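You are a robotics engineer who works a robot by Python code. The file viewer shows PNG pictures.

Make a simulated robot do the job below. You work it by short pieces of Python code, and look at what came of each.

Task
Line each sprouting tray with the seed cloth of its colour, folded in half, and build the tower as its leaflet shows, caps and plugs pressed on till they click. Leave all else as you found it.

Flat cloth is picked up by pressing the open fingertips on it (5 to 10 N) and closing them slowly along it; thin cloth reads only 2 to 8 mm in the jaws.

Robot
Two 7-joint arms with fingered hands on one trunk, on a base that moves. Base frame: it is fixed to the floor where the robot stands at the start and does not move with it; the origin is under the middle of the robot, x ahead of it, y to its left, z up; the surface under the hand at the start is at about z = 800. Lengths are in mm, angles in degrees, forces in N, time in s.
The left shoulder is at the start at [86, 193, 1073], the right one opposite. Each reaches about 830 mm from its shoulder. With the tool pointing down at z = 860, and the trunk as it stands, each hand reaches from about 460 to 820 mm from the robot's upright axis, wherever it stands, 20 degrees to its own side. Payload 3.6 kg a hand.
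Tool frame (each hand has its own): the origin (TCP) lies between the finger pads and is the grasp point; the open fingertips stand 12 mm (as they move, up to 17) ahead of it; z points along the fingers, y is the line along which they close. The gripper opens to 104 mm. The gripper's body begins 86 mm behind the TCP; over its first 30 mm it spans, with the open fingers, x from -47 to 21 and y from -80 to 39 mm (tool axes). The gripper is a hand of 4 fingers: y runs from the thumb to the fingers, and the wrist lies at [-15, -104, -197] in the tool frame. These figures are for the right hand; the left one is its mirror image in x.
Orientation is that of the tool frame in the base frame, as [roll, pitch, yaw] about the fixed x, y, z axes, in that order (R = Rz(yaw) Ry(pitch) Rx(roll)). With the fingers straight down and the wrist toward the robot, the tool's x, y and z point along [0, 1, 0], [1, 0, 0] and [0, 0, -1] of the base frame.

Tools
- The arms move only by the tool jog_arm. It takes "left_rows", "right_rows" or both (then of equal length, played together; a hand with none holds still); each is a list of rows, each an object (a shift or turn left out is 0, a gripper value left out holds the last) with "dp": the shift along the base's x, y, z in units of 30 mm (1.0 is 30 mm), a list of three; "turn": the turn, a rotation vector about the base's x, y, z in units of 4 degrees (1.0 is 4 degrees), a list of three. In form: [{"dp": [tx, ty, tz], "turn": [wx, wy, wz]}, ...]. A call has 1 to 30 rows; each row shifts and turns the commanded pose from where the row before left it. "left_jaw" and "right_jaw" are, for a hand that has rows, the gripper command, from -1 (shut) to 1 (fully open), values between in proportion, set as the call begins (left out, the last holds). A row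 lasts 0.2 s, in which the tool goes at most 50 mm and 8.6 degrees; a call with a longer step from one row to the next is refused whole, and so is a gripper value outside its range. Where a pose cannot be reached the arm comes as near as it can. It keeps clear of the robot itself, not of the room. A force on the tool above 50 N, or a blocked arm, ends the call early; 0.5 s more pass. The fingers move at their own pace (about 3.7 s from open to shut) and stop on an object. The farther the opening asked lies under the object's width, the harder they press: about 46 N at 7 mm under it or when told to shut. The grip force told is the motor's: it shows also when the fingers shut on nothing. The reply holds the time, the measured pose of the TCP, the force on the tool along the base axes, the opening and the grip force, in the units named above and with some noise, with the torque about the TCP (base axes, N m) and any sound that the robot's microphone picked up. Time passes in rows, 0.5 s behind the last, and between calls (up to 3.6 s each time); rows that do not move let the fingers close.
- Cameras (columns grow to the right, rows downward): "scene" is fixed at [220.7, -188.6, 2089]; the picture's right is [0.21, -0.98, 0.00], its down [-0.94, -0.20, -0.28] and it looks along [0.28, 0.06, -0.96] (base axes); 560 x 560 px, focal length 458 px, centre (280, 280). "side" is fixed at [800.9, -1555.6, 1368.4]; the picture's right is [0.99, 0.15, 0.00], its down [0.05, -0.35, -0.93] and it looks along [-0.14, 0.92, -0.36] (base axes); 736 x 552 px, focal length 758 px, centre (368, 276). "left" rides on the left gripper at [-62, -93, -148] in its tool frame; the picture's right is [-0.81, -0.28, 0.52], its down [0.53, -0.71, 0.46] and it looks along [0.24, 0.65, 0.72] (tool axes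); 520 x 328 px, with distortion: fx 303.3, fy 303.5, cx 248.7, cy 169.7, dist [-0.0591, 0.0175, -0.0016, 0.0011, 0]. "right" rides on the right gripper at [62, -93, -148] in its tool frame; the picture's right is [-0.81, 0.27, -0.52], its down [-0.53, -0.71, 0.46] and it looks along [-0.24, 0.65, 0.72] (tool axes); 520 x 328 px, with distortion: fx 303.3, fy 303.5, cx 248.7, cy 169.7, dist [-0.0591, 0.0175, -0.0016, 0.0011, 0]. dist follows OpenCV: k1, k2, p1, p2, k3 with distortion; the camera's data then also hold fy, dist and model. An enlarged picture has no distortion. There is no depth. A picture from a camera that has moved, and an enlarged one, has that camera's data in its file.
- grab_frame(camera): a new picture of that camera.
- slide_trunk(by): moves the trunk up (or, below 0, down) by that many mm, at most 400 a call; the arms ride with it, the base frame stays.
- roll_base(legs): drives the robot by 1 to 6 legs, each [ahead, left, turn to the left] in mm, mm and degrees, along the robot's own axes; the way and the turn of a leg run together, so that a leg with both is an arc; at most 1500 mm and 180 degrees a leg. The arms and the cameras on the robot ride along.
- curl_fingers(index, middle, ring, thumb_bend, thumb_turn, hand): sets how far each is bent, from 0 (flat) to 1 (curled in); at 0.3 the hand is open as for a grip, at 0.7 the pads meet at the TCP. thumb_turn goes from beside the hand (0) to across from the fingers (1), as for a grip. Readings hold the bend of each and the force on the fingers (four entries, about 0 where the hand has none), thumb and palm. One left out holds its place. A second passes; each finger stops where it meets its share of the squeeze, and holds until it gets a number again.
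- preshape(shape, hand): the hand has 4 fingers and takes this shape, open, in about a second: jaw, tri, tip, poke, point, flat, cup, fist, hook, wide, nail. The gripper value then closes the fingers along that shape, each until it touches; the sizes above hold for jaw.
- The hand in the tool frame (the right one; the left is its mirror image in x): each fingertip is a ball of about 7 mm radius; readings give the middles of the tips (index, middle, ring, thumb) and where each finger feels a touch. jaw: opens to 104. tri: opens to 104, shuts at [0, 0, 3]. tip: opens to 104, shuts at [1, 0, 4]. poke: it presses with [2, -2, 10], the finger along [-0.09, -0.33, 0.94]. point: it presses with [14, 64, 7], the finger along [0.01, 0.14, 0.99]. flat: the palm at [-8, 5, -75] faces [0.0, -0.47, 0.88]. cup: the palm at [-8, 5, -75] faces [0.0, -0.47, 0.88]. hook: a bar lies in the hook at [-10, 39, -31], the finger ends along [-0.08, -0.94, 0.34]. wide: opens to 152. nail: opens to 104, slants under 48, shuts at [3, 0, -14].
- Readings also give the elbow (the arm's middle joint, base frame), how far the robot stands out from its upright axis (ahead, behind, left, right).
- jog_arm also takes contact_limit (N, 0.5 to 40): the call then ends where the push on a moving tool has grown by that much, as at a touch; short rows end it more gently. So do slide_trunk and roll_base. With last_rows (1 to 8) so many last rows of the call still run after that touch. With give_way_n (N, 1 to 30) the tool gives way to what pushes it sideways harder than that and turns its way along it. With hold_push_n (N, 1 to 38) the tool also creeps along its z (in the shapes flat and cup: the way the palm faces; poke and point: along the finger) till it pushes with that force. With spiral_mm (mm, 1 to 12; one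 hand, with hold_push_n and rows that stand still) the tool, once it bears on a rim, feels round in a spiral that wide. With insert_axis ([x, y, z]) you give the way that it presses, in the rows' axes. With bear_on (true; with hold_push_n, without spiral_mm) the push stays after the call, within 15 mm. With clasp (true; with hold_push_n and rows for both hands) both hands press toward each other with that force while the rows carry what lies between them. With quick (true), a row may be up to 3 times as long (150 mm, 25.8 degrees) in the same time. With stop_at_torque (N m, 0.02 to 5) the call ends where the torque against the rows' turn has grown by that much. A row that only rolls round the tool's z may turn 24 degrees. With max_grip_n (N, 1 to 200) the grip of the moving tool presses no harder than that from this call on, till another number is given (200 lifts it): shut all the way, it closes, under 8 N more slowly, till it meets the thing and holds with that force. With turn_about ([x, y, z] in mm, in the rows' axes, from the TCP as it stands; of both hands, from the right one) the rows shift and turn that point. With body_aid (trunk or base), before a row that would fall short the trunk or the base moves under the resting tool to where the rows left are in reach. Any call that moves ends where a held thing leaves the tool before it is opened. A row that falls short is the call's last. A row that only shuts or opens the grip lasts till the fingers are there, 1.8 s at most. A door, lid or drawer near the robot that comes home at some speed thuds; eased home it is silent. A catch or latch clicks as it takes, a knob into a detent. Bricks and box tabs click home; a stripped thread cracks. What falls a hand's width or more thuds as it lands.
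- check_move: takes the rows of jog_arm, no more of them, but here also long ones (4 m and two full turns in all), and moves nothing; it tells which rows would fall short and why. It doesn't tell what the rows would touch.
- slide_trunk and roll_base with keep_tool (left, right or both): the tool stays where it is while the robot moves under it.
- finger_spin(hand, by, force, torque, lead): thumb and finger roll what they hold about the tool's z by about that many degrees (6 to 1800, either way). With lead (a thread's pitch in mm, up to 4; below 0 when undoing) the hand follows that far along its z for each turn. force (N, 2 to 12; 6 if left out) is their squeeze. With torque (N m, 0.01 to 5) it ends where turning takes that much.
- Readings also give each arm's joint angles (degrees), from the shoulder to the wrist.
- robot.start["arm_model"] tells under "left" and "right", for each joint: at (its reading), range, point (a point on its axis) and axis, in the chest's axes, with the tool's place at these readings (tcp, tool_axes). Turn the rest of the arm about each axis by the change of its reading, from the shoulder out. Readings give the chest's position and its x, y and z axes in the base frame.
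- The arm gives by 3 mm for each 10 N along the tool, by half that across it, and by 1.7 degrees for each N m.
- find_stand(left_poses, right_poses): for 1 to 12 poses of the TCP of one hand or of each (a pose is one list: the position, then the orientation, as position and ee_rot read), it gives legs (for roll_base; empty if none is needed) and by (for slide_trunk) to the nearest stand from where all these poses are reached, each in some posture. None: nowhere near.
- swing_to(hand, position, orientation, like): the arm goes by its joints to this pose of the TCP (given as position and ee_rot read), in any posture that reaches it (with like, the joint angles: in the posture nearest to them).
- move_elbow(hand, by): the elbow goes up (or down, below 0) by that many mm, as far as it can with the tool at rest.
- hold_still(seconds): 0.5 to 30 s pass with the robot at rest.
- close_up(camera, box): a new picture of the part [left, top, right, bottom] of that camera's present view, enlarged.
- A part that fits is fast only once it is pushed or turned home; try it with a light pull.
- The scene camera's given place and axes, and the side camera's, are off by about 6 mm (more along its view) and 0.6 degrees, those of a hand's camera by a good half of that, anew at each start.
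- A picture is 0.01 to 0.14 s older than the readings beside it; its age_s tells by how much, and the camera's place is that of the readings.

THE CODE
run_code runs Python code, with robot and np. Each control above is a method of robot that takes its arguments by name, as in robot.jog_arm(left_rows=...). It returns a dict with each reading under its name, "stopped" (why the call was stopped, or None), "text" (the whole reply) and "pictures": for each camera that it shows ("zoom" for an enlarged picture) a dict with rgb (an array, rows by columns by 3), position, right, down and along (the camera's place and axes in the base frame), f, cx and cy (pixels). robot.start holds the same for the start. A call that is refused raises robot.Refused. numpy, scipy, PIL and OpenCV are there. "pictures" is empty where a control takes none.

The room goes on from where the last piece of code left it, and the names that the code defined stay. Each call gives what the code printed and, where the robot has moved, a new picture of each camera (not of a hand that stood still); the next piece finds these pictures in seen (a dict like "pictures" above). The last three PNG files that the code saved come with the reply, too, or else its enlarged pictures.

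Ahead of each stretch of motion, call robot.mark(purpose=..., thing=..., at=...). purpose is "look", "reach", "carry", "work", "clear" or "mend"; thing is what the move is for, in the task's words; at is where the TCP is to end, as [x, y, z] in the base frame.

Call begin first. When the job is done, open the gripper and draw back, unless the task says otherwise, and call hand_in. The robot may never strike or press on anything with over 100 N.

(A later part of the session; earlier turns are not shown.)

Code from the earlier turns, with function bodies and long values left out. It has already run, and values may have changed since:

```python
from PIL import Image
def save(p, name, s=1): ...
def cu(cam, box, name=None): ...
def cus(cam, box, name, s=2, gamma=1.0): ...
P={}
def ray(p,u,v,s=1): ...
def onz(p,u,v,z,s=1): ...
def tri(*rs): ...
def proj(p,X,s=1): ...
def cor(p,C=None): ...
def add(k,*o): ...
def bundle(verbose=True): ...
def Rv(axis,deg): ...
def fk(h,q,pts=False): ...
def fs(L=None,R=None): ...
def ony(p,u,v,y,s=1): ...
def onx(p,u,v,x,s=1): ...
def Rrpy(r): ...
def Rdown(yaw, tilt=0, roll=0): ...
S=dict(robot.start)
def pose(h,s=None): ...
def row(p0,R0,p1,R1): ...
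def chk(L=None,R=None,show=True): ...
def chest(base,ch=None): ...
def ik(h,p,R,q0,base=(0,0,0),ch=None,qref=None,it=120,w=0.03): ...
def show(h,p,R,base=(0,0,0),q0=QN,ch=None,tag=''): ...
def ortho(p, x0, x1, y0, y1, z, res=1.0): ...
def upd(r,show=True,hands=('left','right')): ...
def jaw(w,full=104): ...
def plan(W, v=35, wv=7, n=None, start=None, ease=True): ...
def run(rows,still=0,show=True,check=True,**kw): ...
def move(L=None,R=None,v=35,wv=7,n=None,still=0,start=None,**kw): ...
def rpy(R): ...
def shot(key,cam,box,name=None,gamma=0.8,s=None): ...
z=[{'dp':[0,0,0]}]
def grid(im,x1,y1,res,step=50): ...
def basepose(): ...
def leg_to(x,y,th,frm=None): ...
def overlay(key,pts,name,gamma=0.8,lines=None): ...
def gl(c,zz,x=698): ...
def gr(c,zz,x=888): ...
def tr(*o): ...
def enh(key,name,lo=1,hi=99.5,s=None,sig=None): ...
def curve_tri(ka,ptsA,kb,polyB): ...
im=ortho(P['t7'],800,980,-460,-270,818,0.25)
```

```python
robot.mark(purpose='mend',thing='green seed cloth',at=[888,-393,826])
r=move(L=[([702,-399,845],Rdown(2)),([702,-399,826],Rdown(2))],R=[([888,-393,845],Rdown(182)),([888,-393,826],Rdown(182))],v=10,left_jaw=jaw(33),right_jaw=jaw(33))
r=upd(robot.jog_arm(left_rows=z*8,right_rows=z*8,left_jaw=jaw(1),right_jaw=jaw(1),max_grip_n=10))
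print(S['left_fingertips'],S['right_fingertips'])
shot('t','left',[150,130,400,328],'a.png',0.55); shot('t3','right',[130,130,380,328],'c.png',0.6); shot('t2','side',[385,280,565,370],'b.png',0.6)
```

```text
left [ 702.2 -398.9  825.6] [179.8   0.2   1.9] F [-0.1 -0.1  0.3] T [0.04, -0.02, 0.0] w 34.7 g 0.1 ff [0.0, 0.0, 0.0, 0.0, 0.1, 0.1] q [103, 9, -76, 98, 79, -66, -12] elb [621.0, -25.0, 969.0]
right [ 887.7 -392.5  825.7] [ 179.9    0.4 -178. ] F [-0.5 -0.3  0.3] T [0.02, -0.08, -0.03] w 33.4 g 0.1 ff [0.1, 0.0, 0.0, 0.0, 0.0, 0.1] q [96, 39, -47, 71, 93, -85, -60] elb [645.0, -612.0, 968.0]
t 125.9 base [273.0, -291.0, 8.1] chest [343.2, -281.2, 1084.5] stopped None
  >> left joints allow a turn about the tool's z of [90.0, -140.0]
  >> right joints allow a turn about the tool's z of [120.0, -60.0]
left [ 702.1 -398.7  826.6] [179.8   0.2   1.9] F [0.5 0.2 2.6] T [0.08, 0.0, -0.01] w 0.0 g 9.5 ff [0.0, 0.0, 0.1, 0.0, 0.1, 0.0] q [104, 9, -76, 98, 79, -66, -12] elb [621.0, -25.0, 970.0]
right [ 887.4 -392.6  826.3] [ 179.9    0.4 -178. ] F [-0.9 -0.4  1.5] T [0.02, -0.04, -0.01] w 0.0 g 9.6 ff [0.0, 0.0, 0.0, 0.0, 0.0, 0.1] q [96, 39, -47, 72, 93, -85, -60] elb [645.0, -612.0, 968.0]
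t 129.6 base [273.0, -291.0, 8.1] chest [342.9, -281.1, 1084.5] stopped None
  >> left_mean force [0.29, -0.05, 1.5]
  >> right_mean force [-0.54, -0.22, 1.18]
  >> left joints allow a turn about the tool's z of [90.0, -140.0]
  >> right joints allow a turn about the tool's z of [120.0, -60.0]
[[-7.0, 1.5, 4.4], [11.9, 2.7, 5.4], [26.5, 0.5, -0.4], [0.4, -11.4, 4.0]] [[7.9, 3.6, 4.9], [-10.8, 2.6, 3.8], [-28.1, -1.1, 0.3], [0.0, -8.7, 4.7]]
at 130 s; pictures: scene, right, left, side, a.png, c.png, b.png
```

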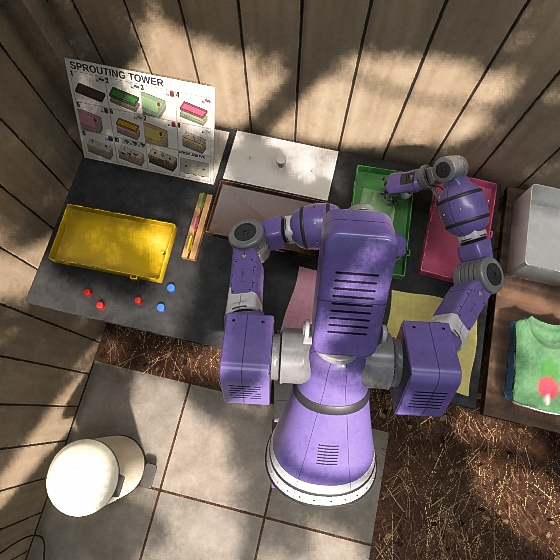

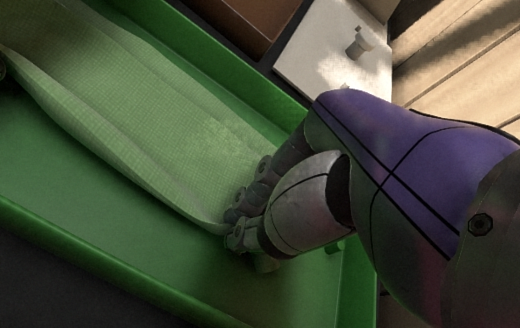

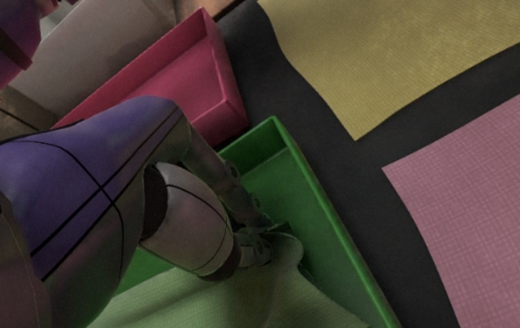

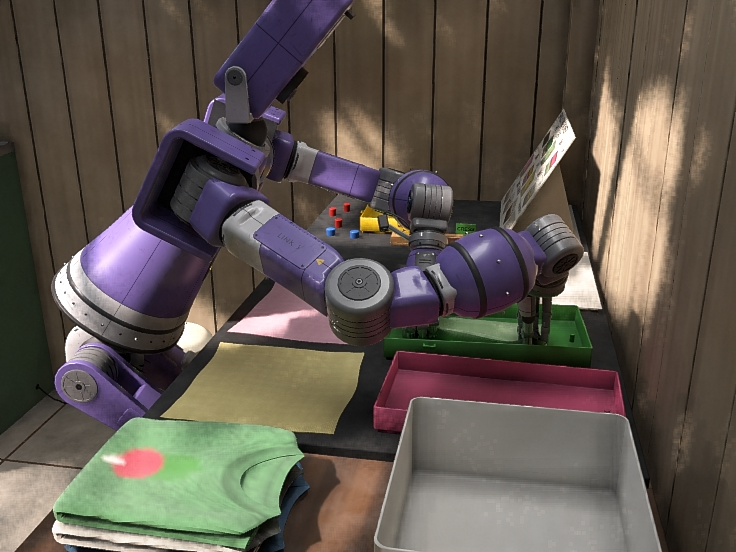

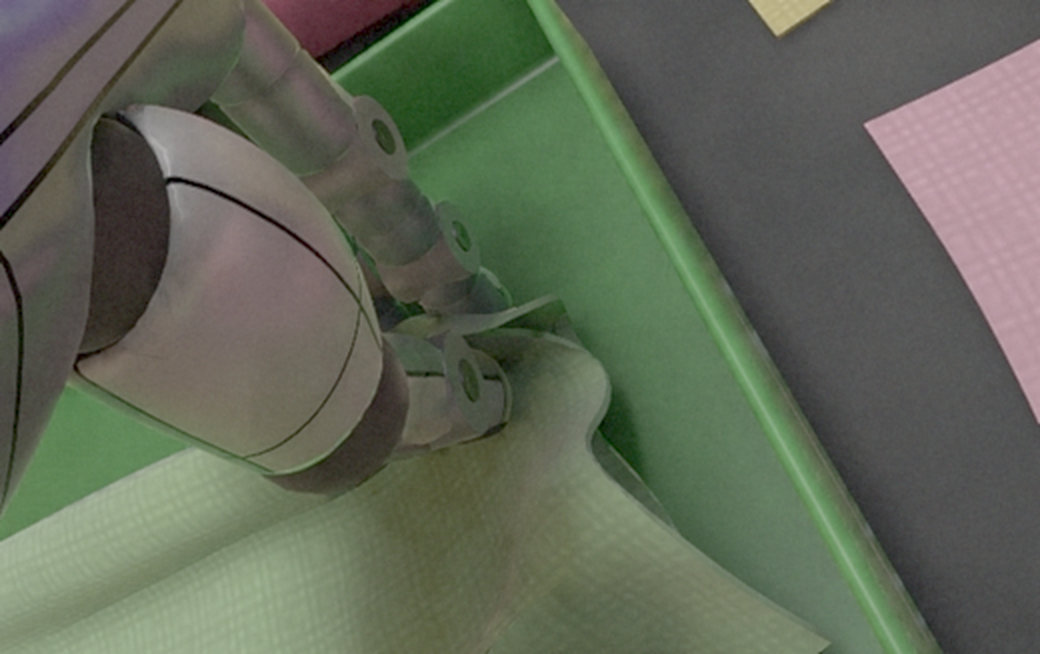

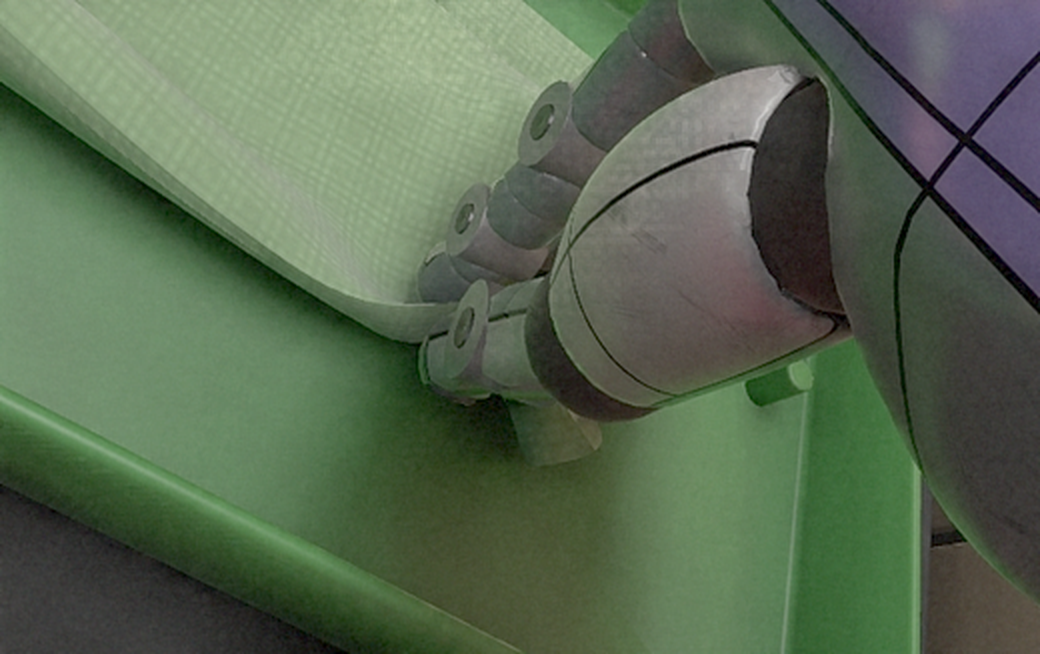

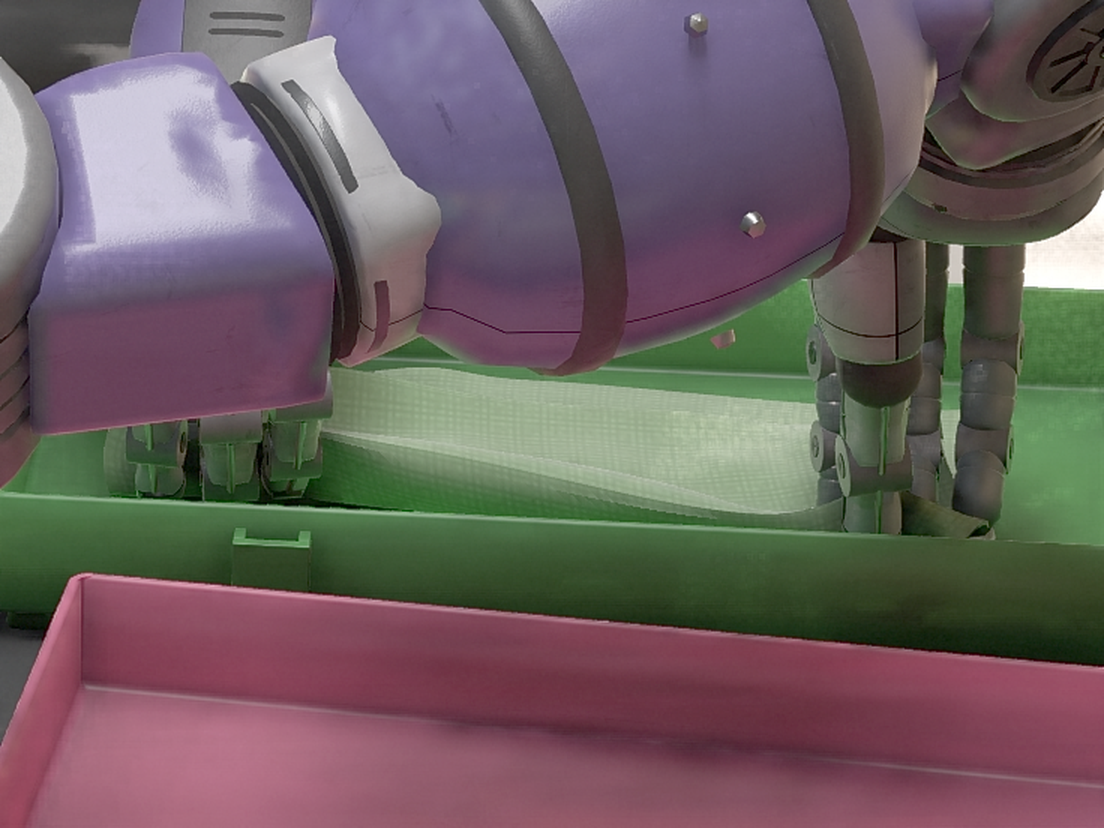

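```python
print(onz(cor(P['t']),830,645,813,2))
robot.mark(purpose='mend',thing='green seed cloth',at=[886,-360,965])
r=move(L=[([703,-392,860],Rdown(2)),([703,-368,965],Rdown(2))],R=[([887,-386,860],Rdown(182)),([886,-362,965],Rdown(182))],v=11)
shot('t','left',[60,130,400,328],'a.png',0.55); shot('t3','right',[0,60,380,328],'c.png',0.6); shot('t2','side',[385,225,565,360],'b.png',0.6)
```

```text
[ 665.6 -328.9  813. ]
left [ 702.6 -368.4  964.4] [179.9  -0.3   1.9] F [ 0.  -0.5  0.2] T [0.08, -0.04, 0.0] w 0.0 g 9.9 ff [0.0, 0.1, 0.0, 0.0, 0.1, 0.0] q [116, 11, -65, 101, 92, -78, -9] elb [634.0, -11.0, 1044.0]
right [ 885.8 -361.9  964.4] [ 180.    -0.2 -178. ] F [-0.5 -0.4  0.2] T [0.03, -0.06, -0.02] w 0.0 g 9.8 ff [0.1, 0.0, 0.1, 0.0, 0.1, 0.1] q [111, 34, -46, 70, 96, -96, -49] elb [675.0, -586.0, 1034.0]
t 133.3 base [273.0, -291.0, 8.1] chest [342.9, -281.2, 1085.7] stopped None
  >> left joints allow a turn about the tool's z of [100.0, -180.0]
  >> right joints allow a turn about the tool's z of [210.0, -40.0]
at 134 s; pictures: scene, right, left, side, a.png, c.png, b.png
```

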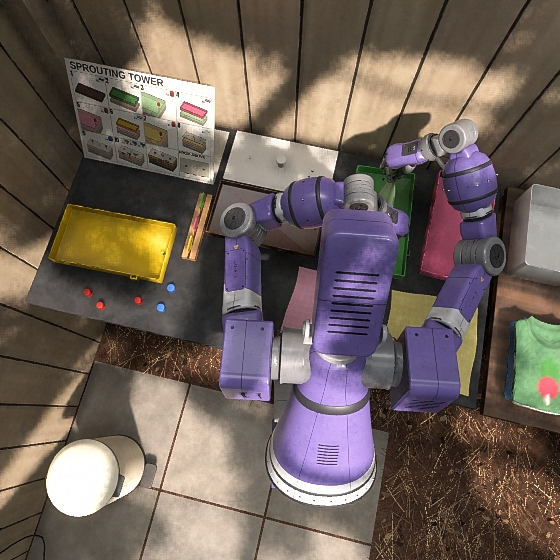

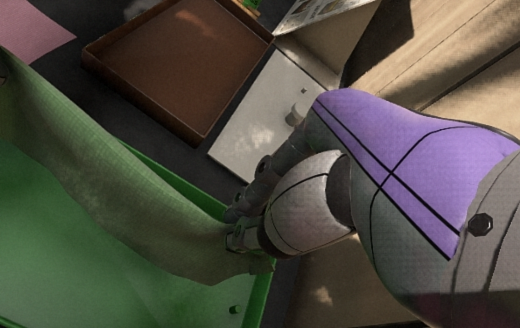

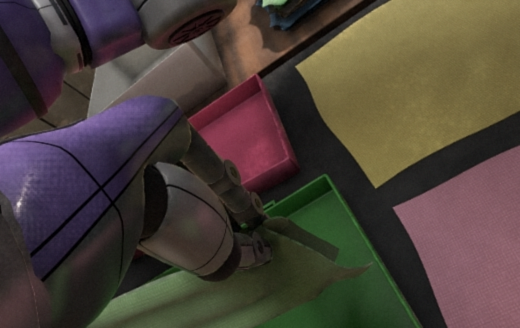

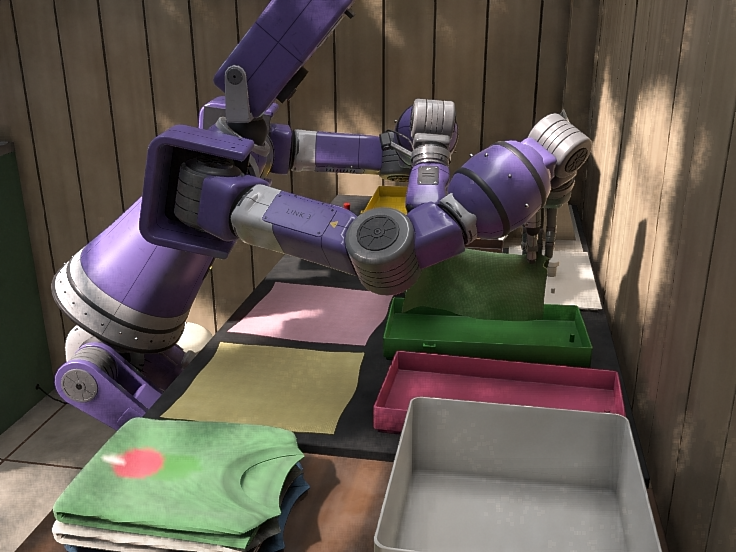

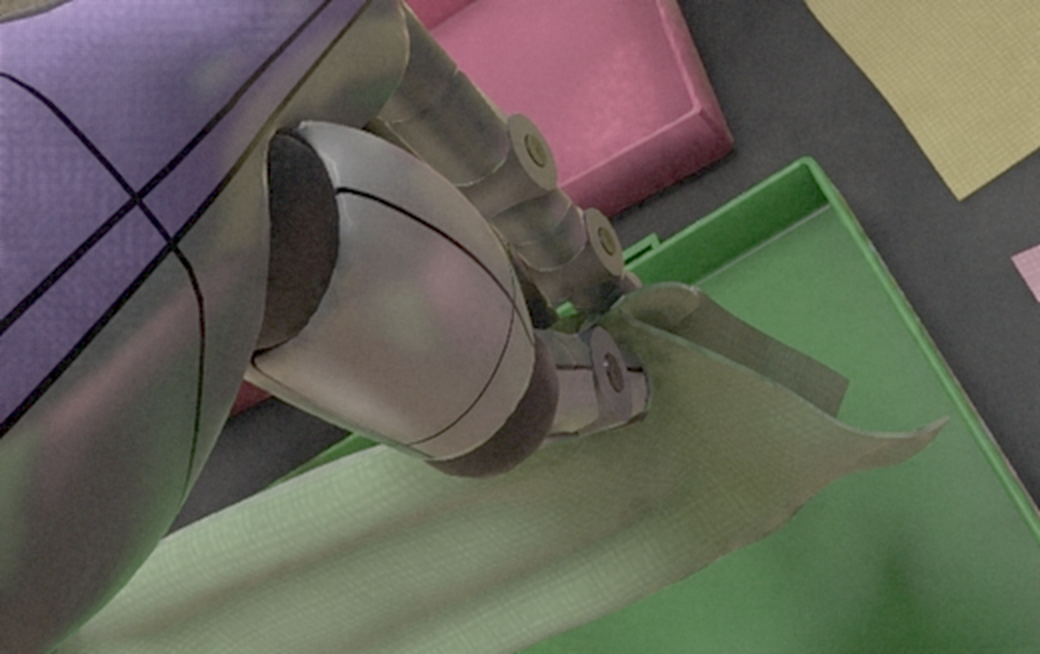

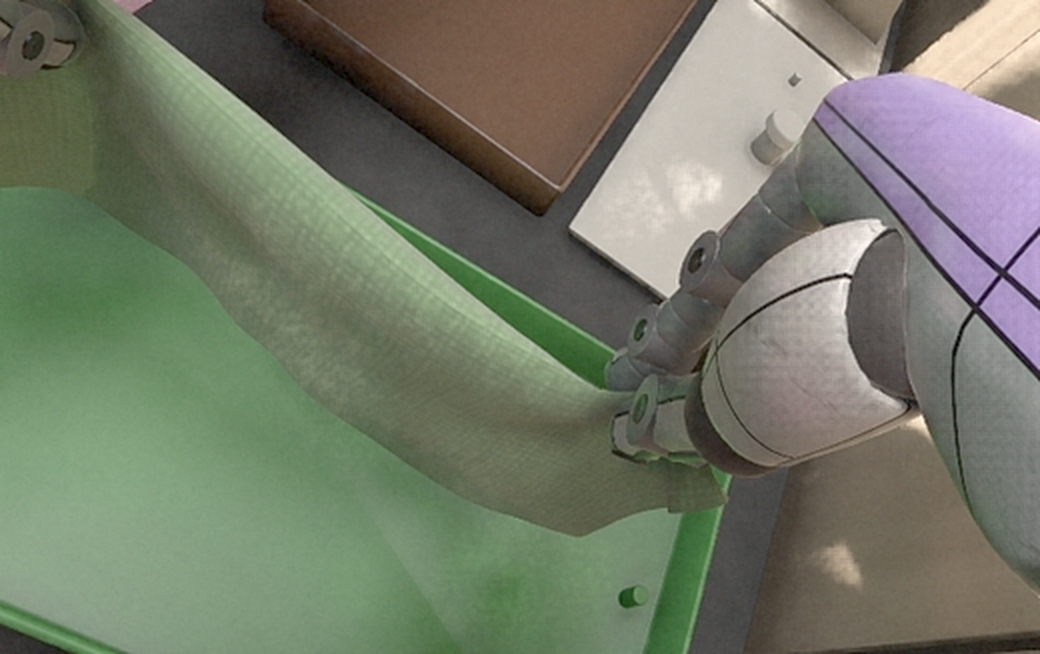

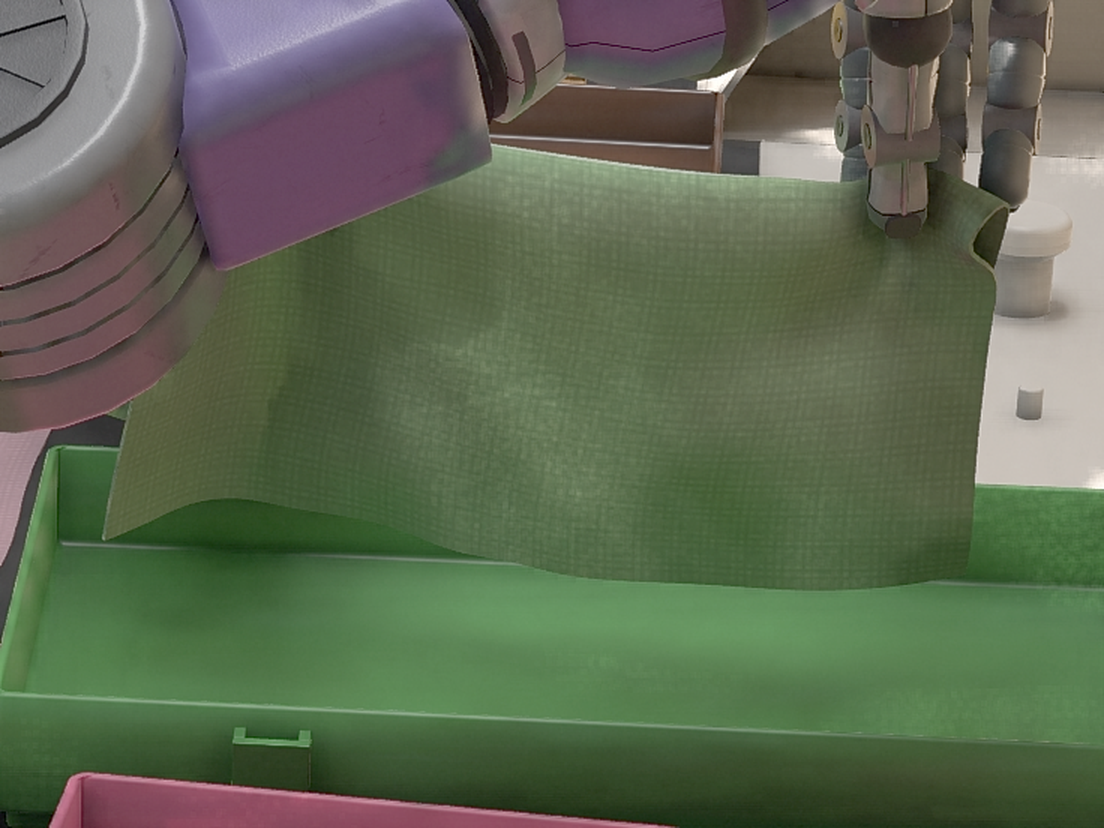

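```python
print('top near corner',tr(('t',948,420),('t2',106,412)),'bottom near corner',tr(('t',848,381),('t2',105,540)),'bottom far',tr(('t3',580,536),('t2',968,575)))
for y in (-365,-355,-345,-335): print(y,[ony(cor(P['t']),*uv,y,2).round() for uv in [(830,490),(760,540),(650,595),(540,645)]])
shot('t5','left',[200,215,390,328]); enh('t5','a.png',sig=60)
shot('t7','scene',[355,160,415,220]); enh('t7','b.png',hi=92)
shot('t8','side',[522,245,572,325]); enh('t8','c.png',hi=80)
```

```text
top near corner (array([ 665. , -344.7,  877.6]), array([7.7, 7.7])) bottom near corner (array([ 677.7, -374.5,  852.4]), array([1.5, 1.5])) bottom far (array([ 914. , -361.7,  852.3]), array([2.6, 2.6]))
-365 [array([ 710., -365.,  795.]), array([ 747., -365.,  775.]), array([ 799., -365.,  769.]), array([ 852., -365.,  769.])]
-355 [array([ 702., -355.,  831.]), array([ 734., -355.,  814.]), array([ 780., -355.,  808.]), array([ 827., -355.,  809.])]
-345 [array([ 694., -345.,  868.]), array([ 722., -345.,  852.]), array([ 762., -345.,  848.]), array([ 802., -345.,  848.])]
-335 [array([ 685., -335.,  905.]), array([ 709., -335.,  891.]), array([ 743., -335.,  887.]), array([ 778., -335.,  888.])]
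at 134 s; pictures: a.png, b.png, c.png
```

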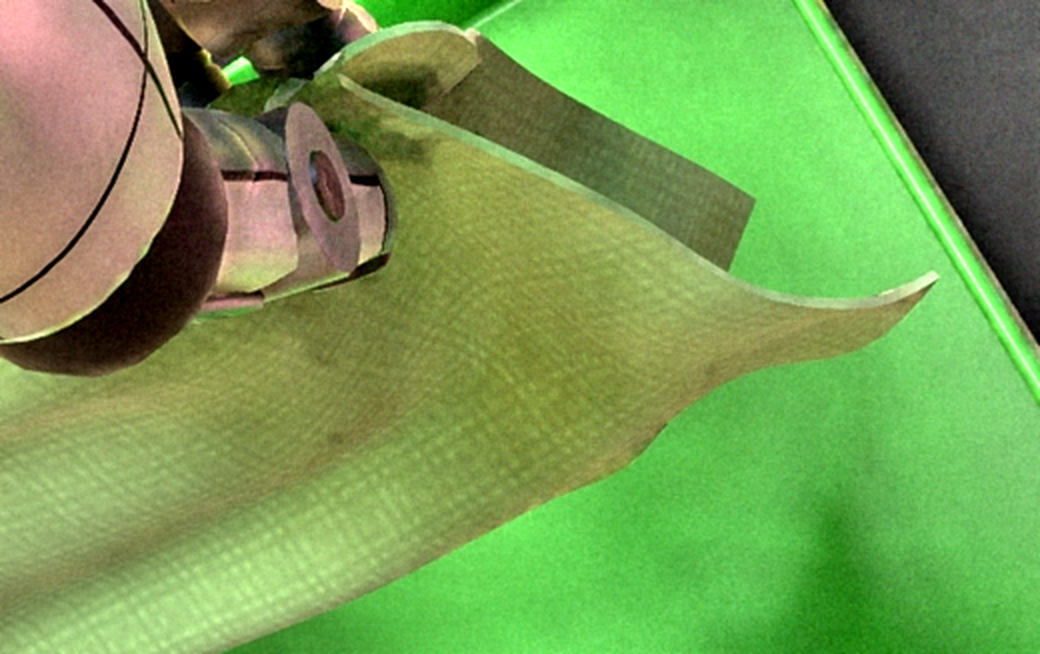

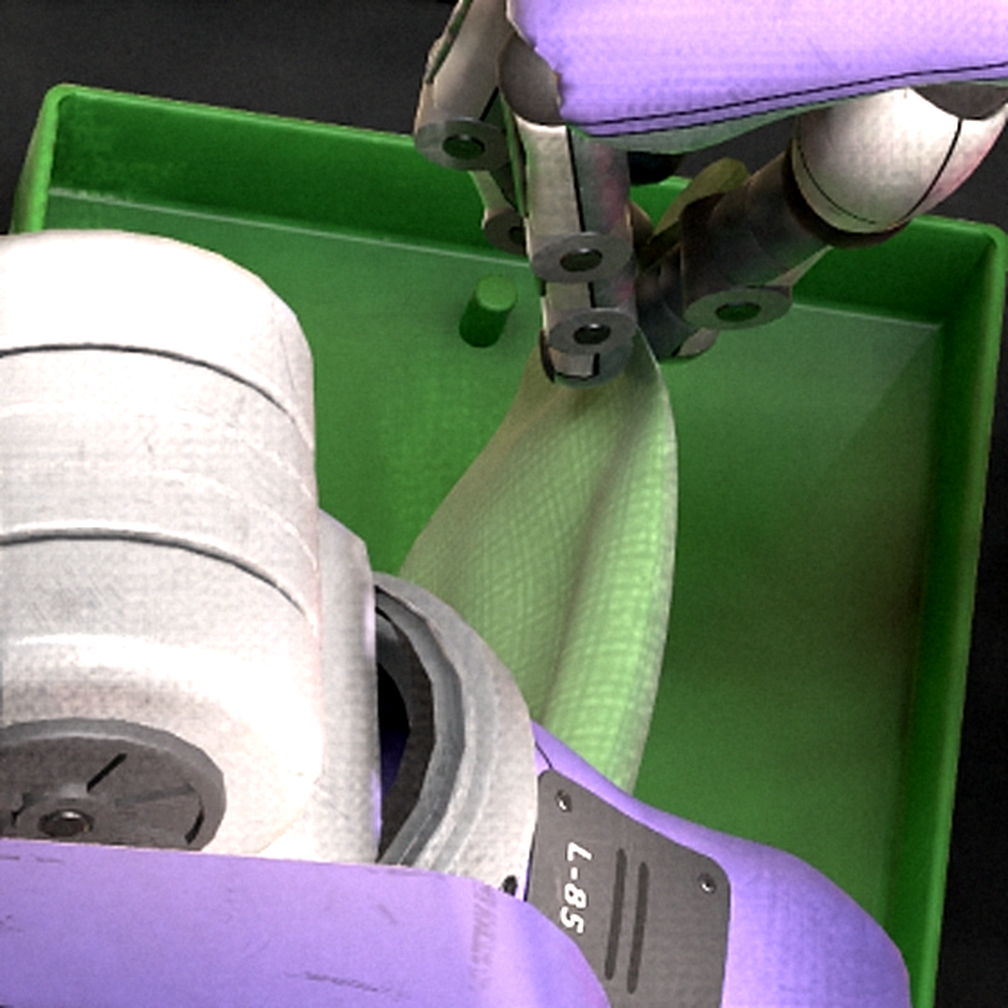

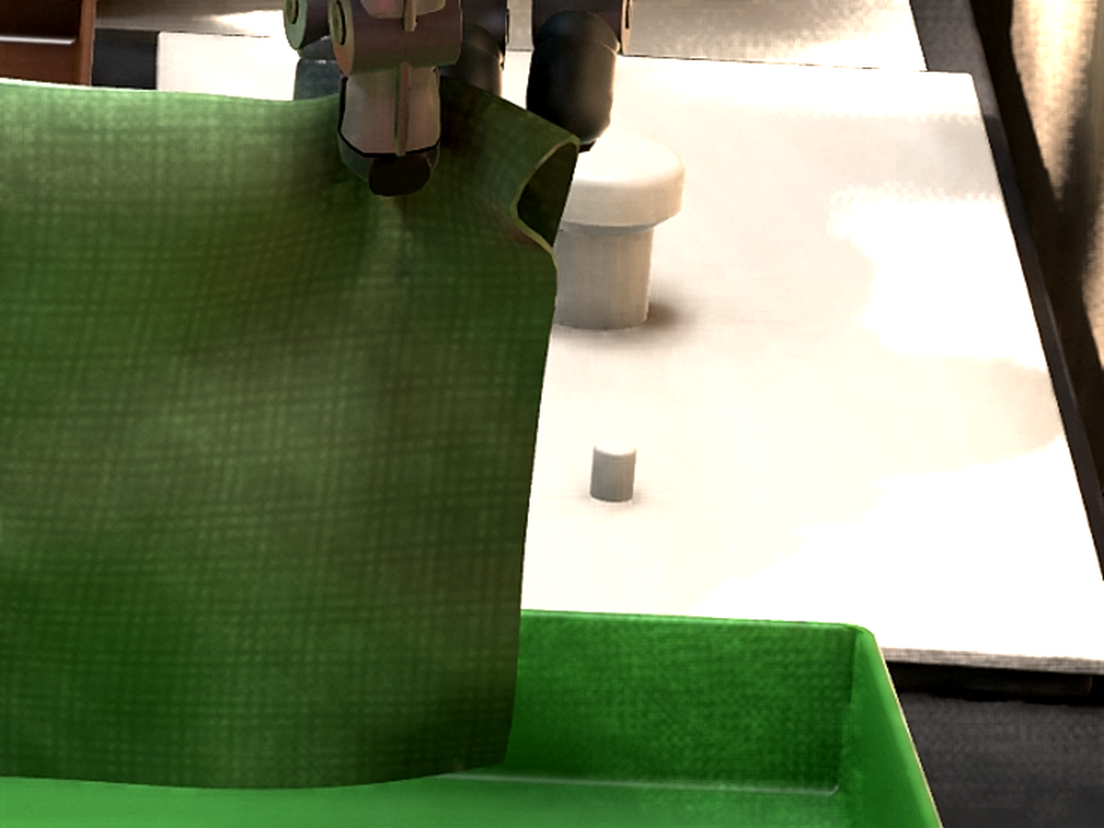

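```python
def gl(c,zz,x=703): return ([x,c-8,zz],Rdown(2))
def gr(c,zz,x=885): return ([x,c+5,zz],Rdown(182))
path=[(-325,945),(-305,926),(-265,925),(-236,923)]
robot.mark(purpose='mend',thing='green seed cloth',at=[885,-231,923])
r=move(L=[gl(*a) for a in path],R=[gr(*a) for a in path],v=10,still=3)
shot('t','left',[60,130,400,328],'a.png',0.55); shot('t3','right',[0,60,380,328],'c.png',0.6); shot('t2','side',[385,225,565,360],'b.png',0.6)
```

```text
left [ 703.1 -244.1  922.9] [-179.7    0.2    1.9] F [ 0.1 -0.5  0. ] T [0.07, -0.02, 0.0] w 0.0 g 10.2 ff [0.0, 0.0, 0.0, 0.1, 0.0, 0.1] q [108, 32, -62, 111, 97, -79, -21] elb [581.0, 91.0, 1011.0]
right [ 885.7 -230.8  923. ] [ 180.    -0.1 -178. ] F [-0.5 -0.4  0.3] T [0.01, -0.04, -0.03] w 0.0 g 9.9 ff [0.0, 0.1, 0.0, 0.0, 0.1, 0.1] q [111, 19, -53, 65, 89, -86, -43] elb [693.0, -506.0, 1021.0]
t 138.3 base [273.0, -291.0, 8.1] chest [342.9, -281.2, 1085.5] stopped None
  >> left_mean force [0.19, -0.27, 0.04]
  >> right_mean force [-0.47, -0.4, 0.36]
  >> left joints allow a turn about the tool's z of [160.0, -210.0]
  >> right joints allow a turn about the tool's z of [180.0, -30.0]
at 139 s; pictures: scene, right, left, side, a.png, c.png, b.png
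```

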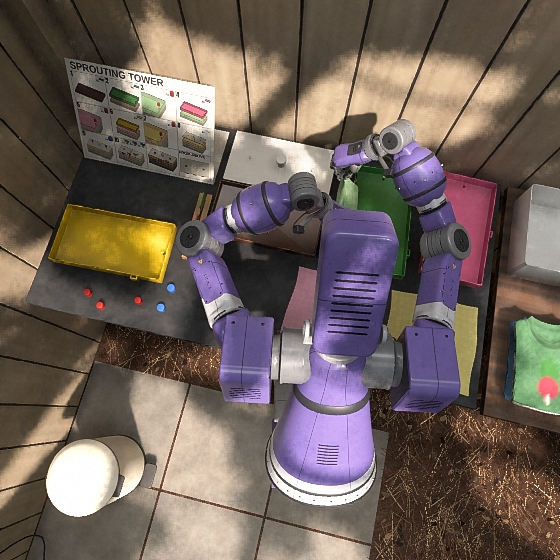

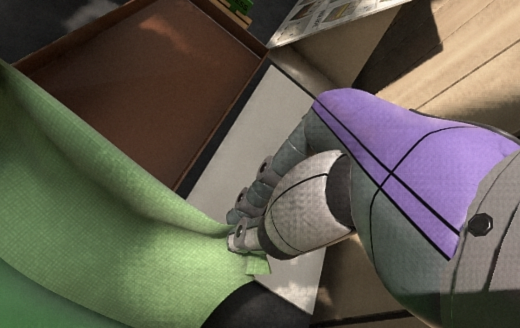

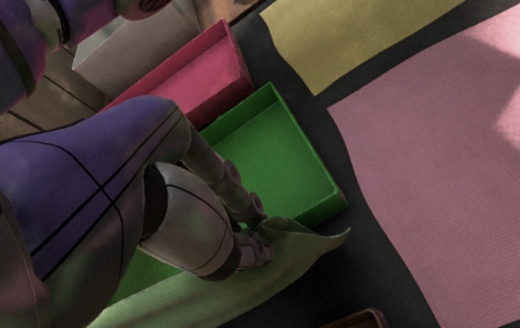

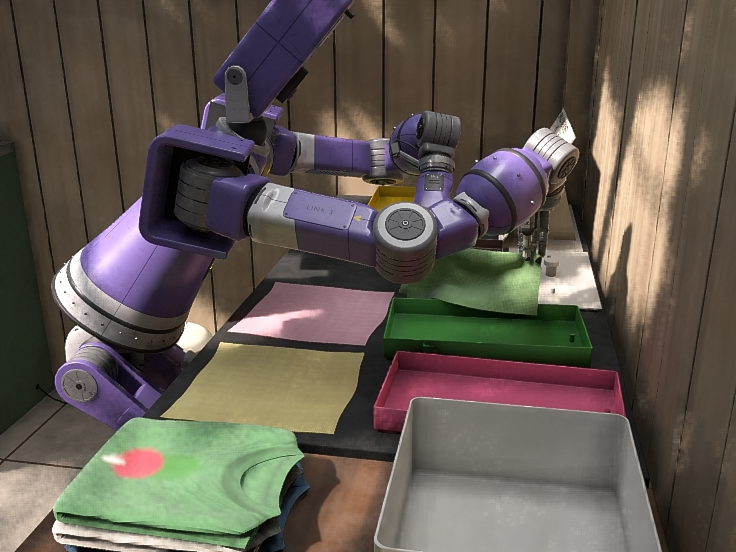

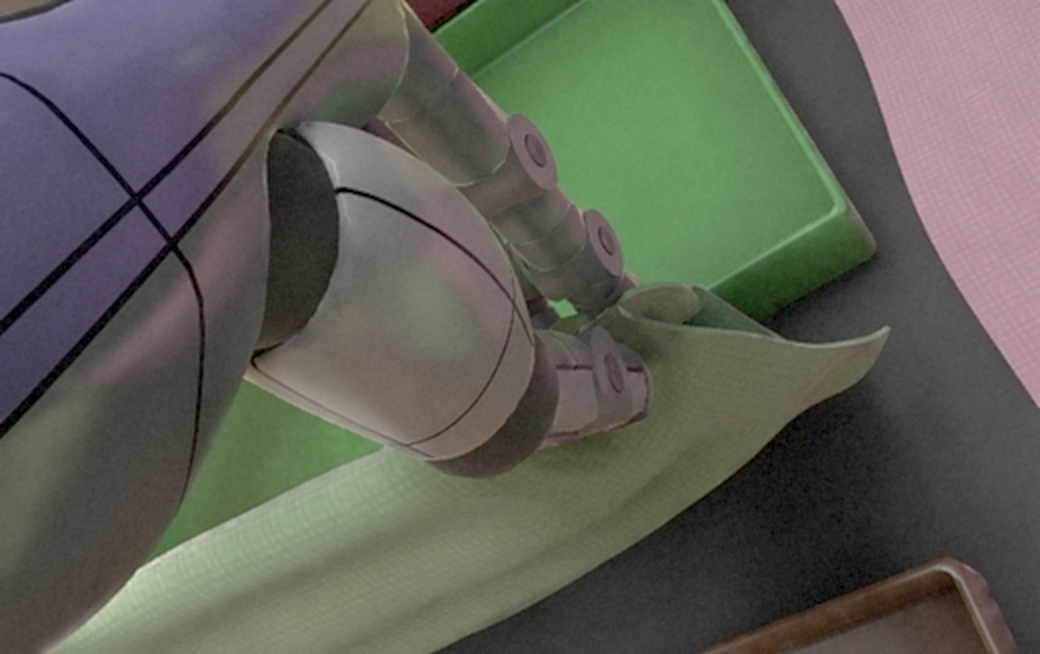

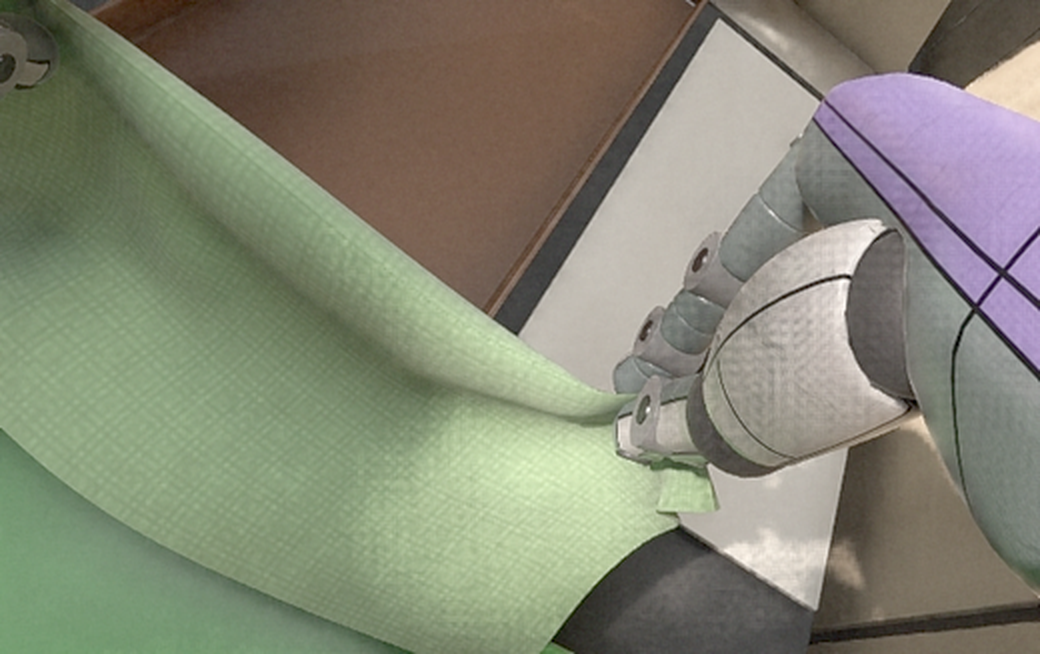

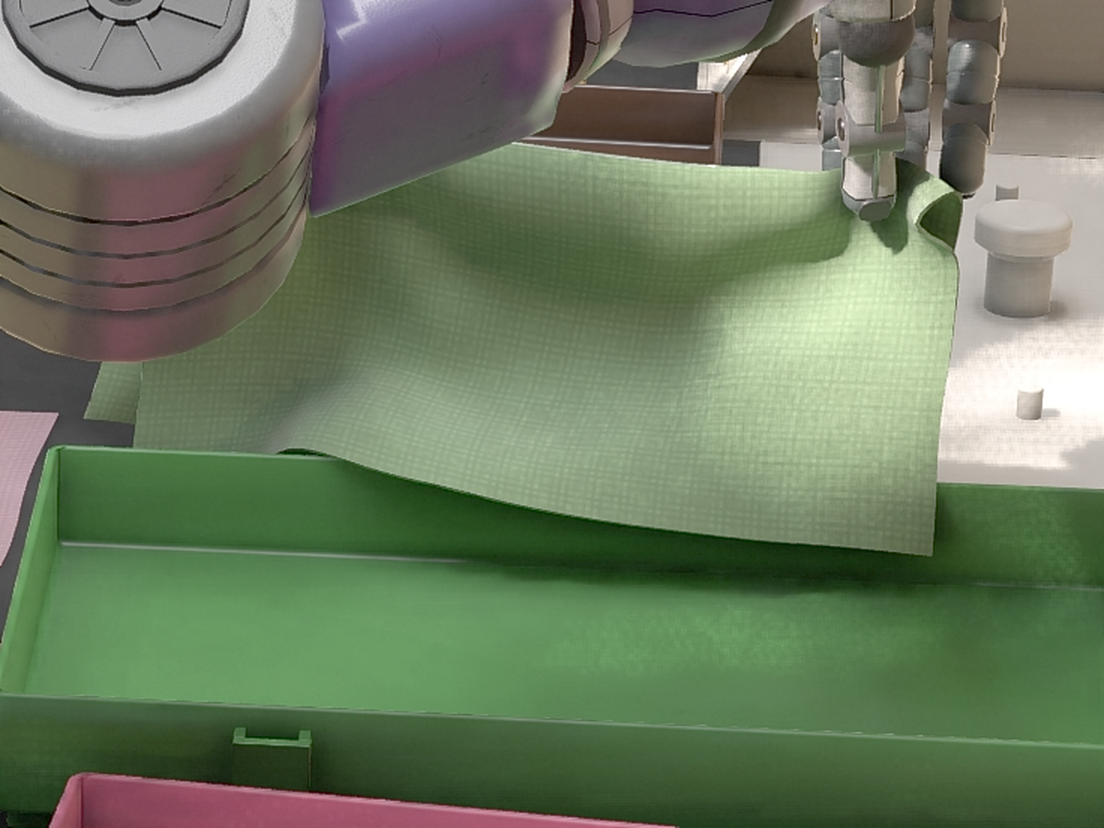

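```python
shot('t5','left',[180,205,370,328]); enh('t5','a.png',sig=60)
shot('t7','scene',[325,160,385,220]); enh('t7','b.png',hi=92)
print('top near corner',tr(('t',888,327),('t2',84,418)))
for y in (-245,-235,-225,-215): print(y,[ony(cor(P['t']),*uv,y,2).round() for uv in [(800,415),(700,495),(580,578),(440,650)]])
```

```text
top near corner (array([ 657.3, -248.1,  837.1]), array([1.7, 1.7]))
-245 [array([ 695., -245.,  815.]), array([ 741., -245.,  790.]), array([ 805., -245.,  764.]), array([ 876., -245.,  757.])]
-235 [array([ 689., -235.,  844.]), array([ 730., -235.,  821.]), array([ 787., -235.,  798.]), array([ 850., -235.,  792.])]
-225 [array([ 683., -225.,  872.]), array([ 719., -225.,  852.]), array([ 768., -225.,  832.]), array([ 824., -225.,  827.])]
-215 [array([ 676., -215.,  901.]), array([ 708., -215.,  884.]), array([ 750., -215.,  867.]), array([ 798., -215.,  862.])]
at 140 s; pictures: a.png, b.png
```

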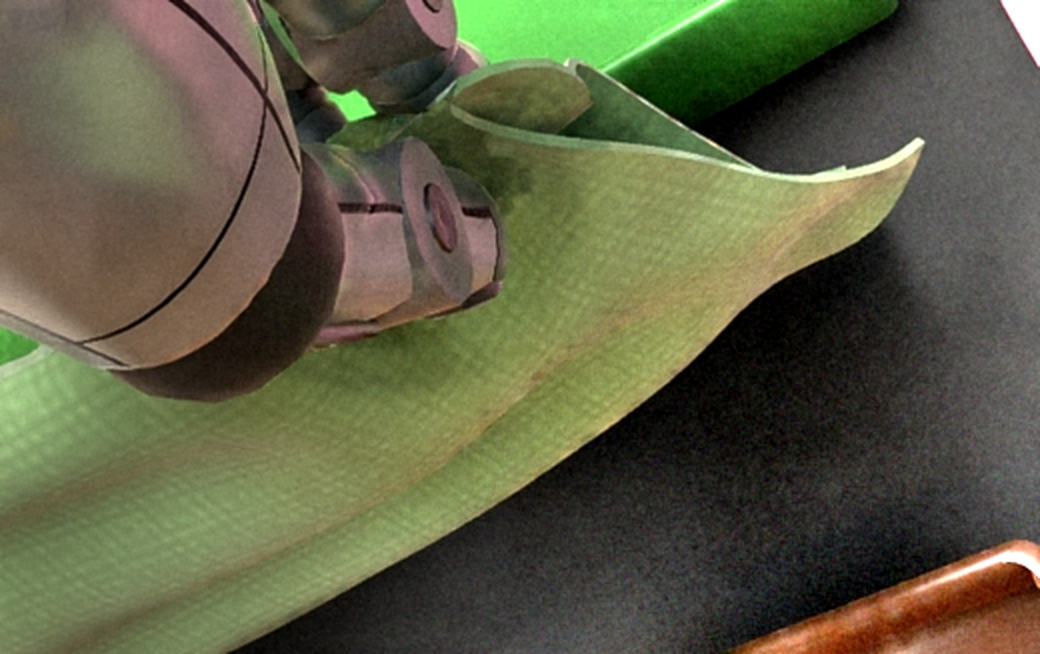

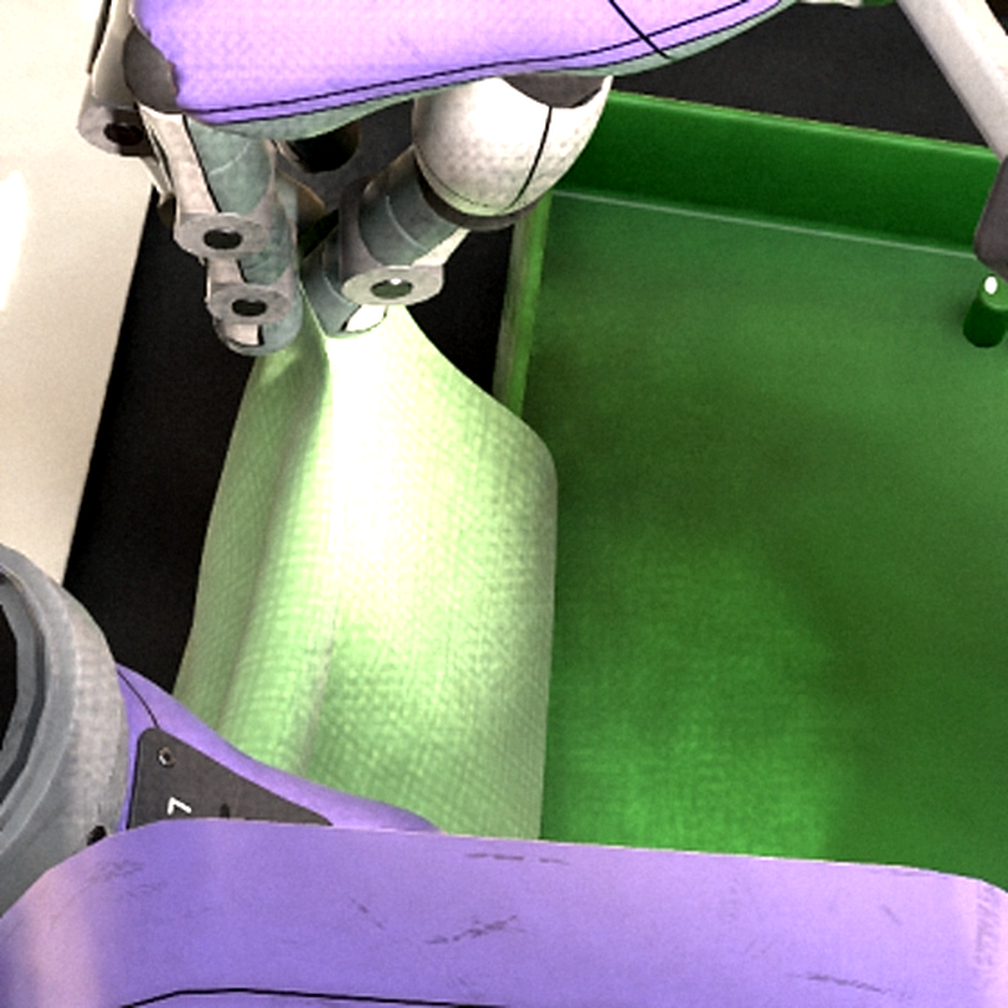

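```python
path=[(-240,908),(-275,915),(-312,912)]
robot.mark(purpose='mend',thing='green seed cloth',at=[885,-307,912])
r=move(L=[gl(*a) for a in path],R=[gr(*a) for a in path],v=9,still=1)
shot('t','left',[60,130,420,328],'a.png',0.55); shot('t2','side',[385,225,565,360],'b.png',0.6); shot('t7','scene',[325,160,405,240]); enh('t7','c.png',hi=95)
```

```text
left [ 703.3 -320.   911.9] [179.8   0.2   2.4] F [ 0.3 -0.3  0.2] T [0.06, 0.01, -0.01] w 0.0 g 9.6 ff [0.0, 0.0, 0.0, 0.0, 0.1, 0.0] q [108, 20, -65, 107, 90, -76, -13] elb [611.0, 35.0, 1005.0]
right [ 884.8 -307.5  911.6] [-179.8    0.2 -178. ] F [-0.5 -0.2  0.2] T [0.02, -0.03, -0.02] w 0.0 g 10.0 ff [0.0, 0.1, 0.0, 0.1, 0.0, 0.0] q [106, 29, -49, 72, 91, -89, -47] elb [678.0, -561.0, 1006.0]
t 143.6 base [273.0, -291.0, 8.1] chest [342.9, -281.2, 1085.5] stopped None
  >> left joints allow a turn about the tool's z of [160.0, -190.0]
  >> right joints allow a turn about the tool's z of [210.0, -50.0]
at 144 s; pictures: scene, right, left, side, a.png, b.png, c.png
```

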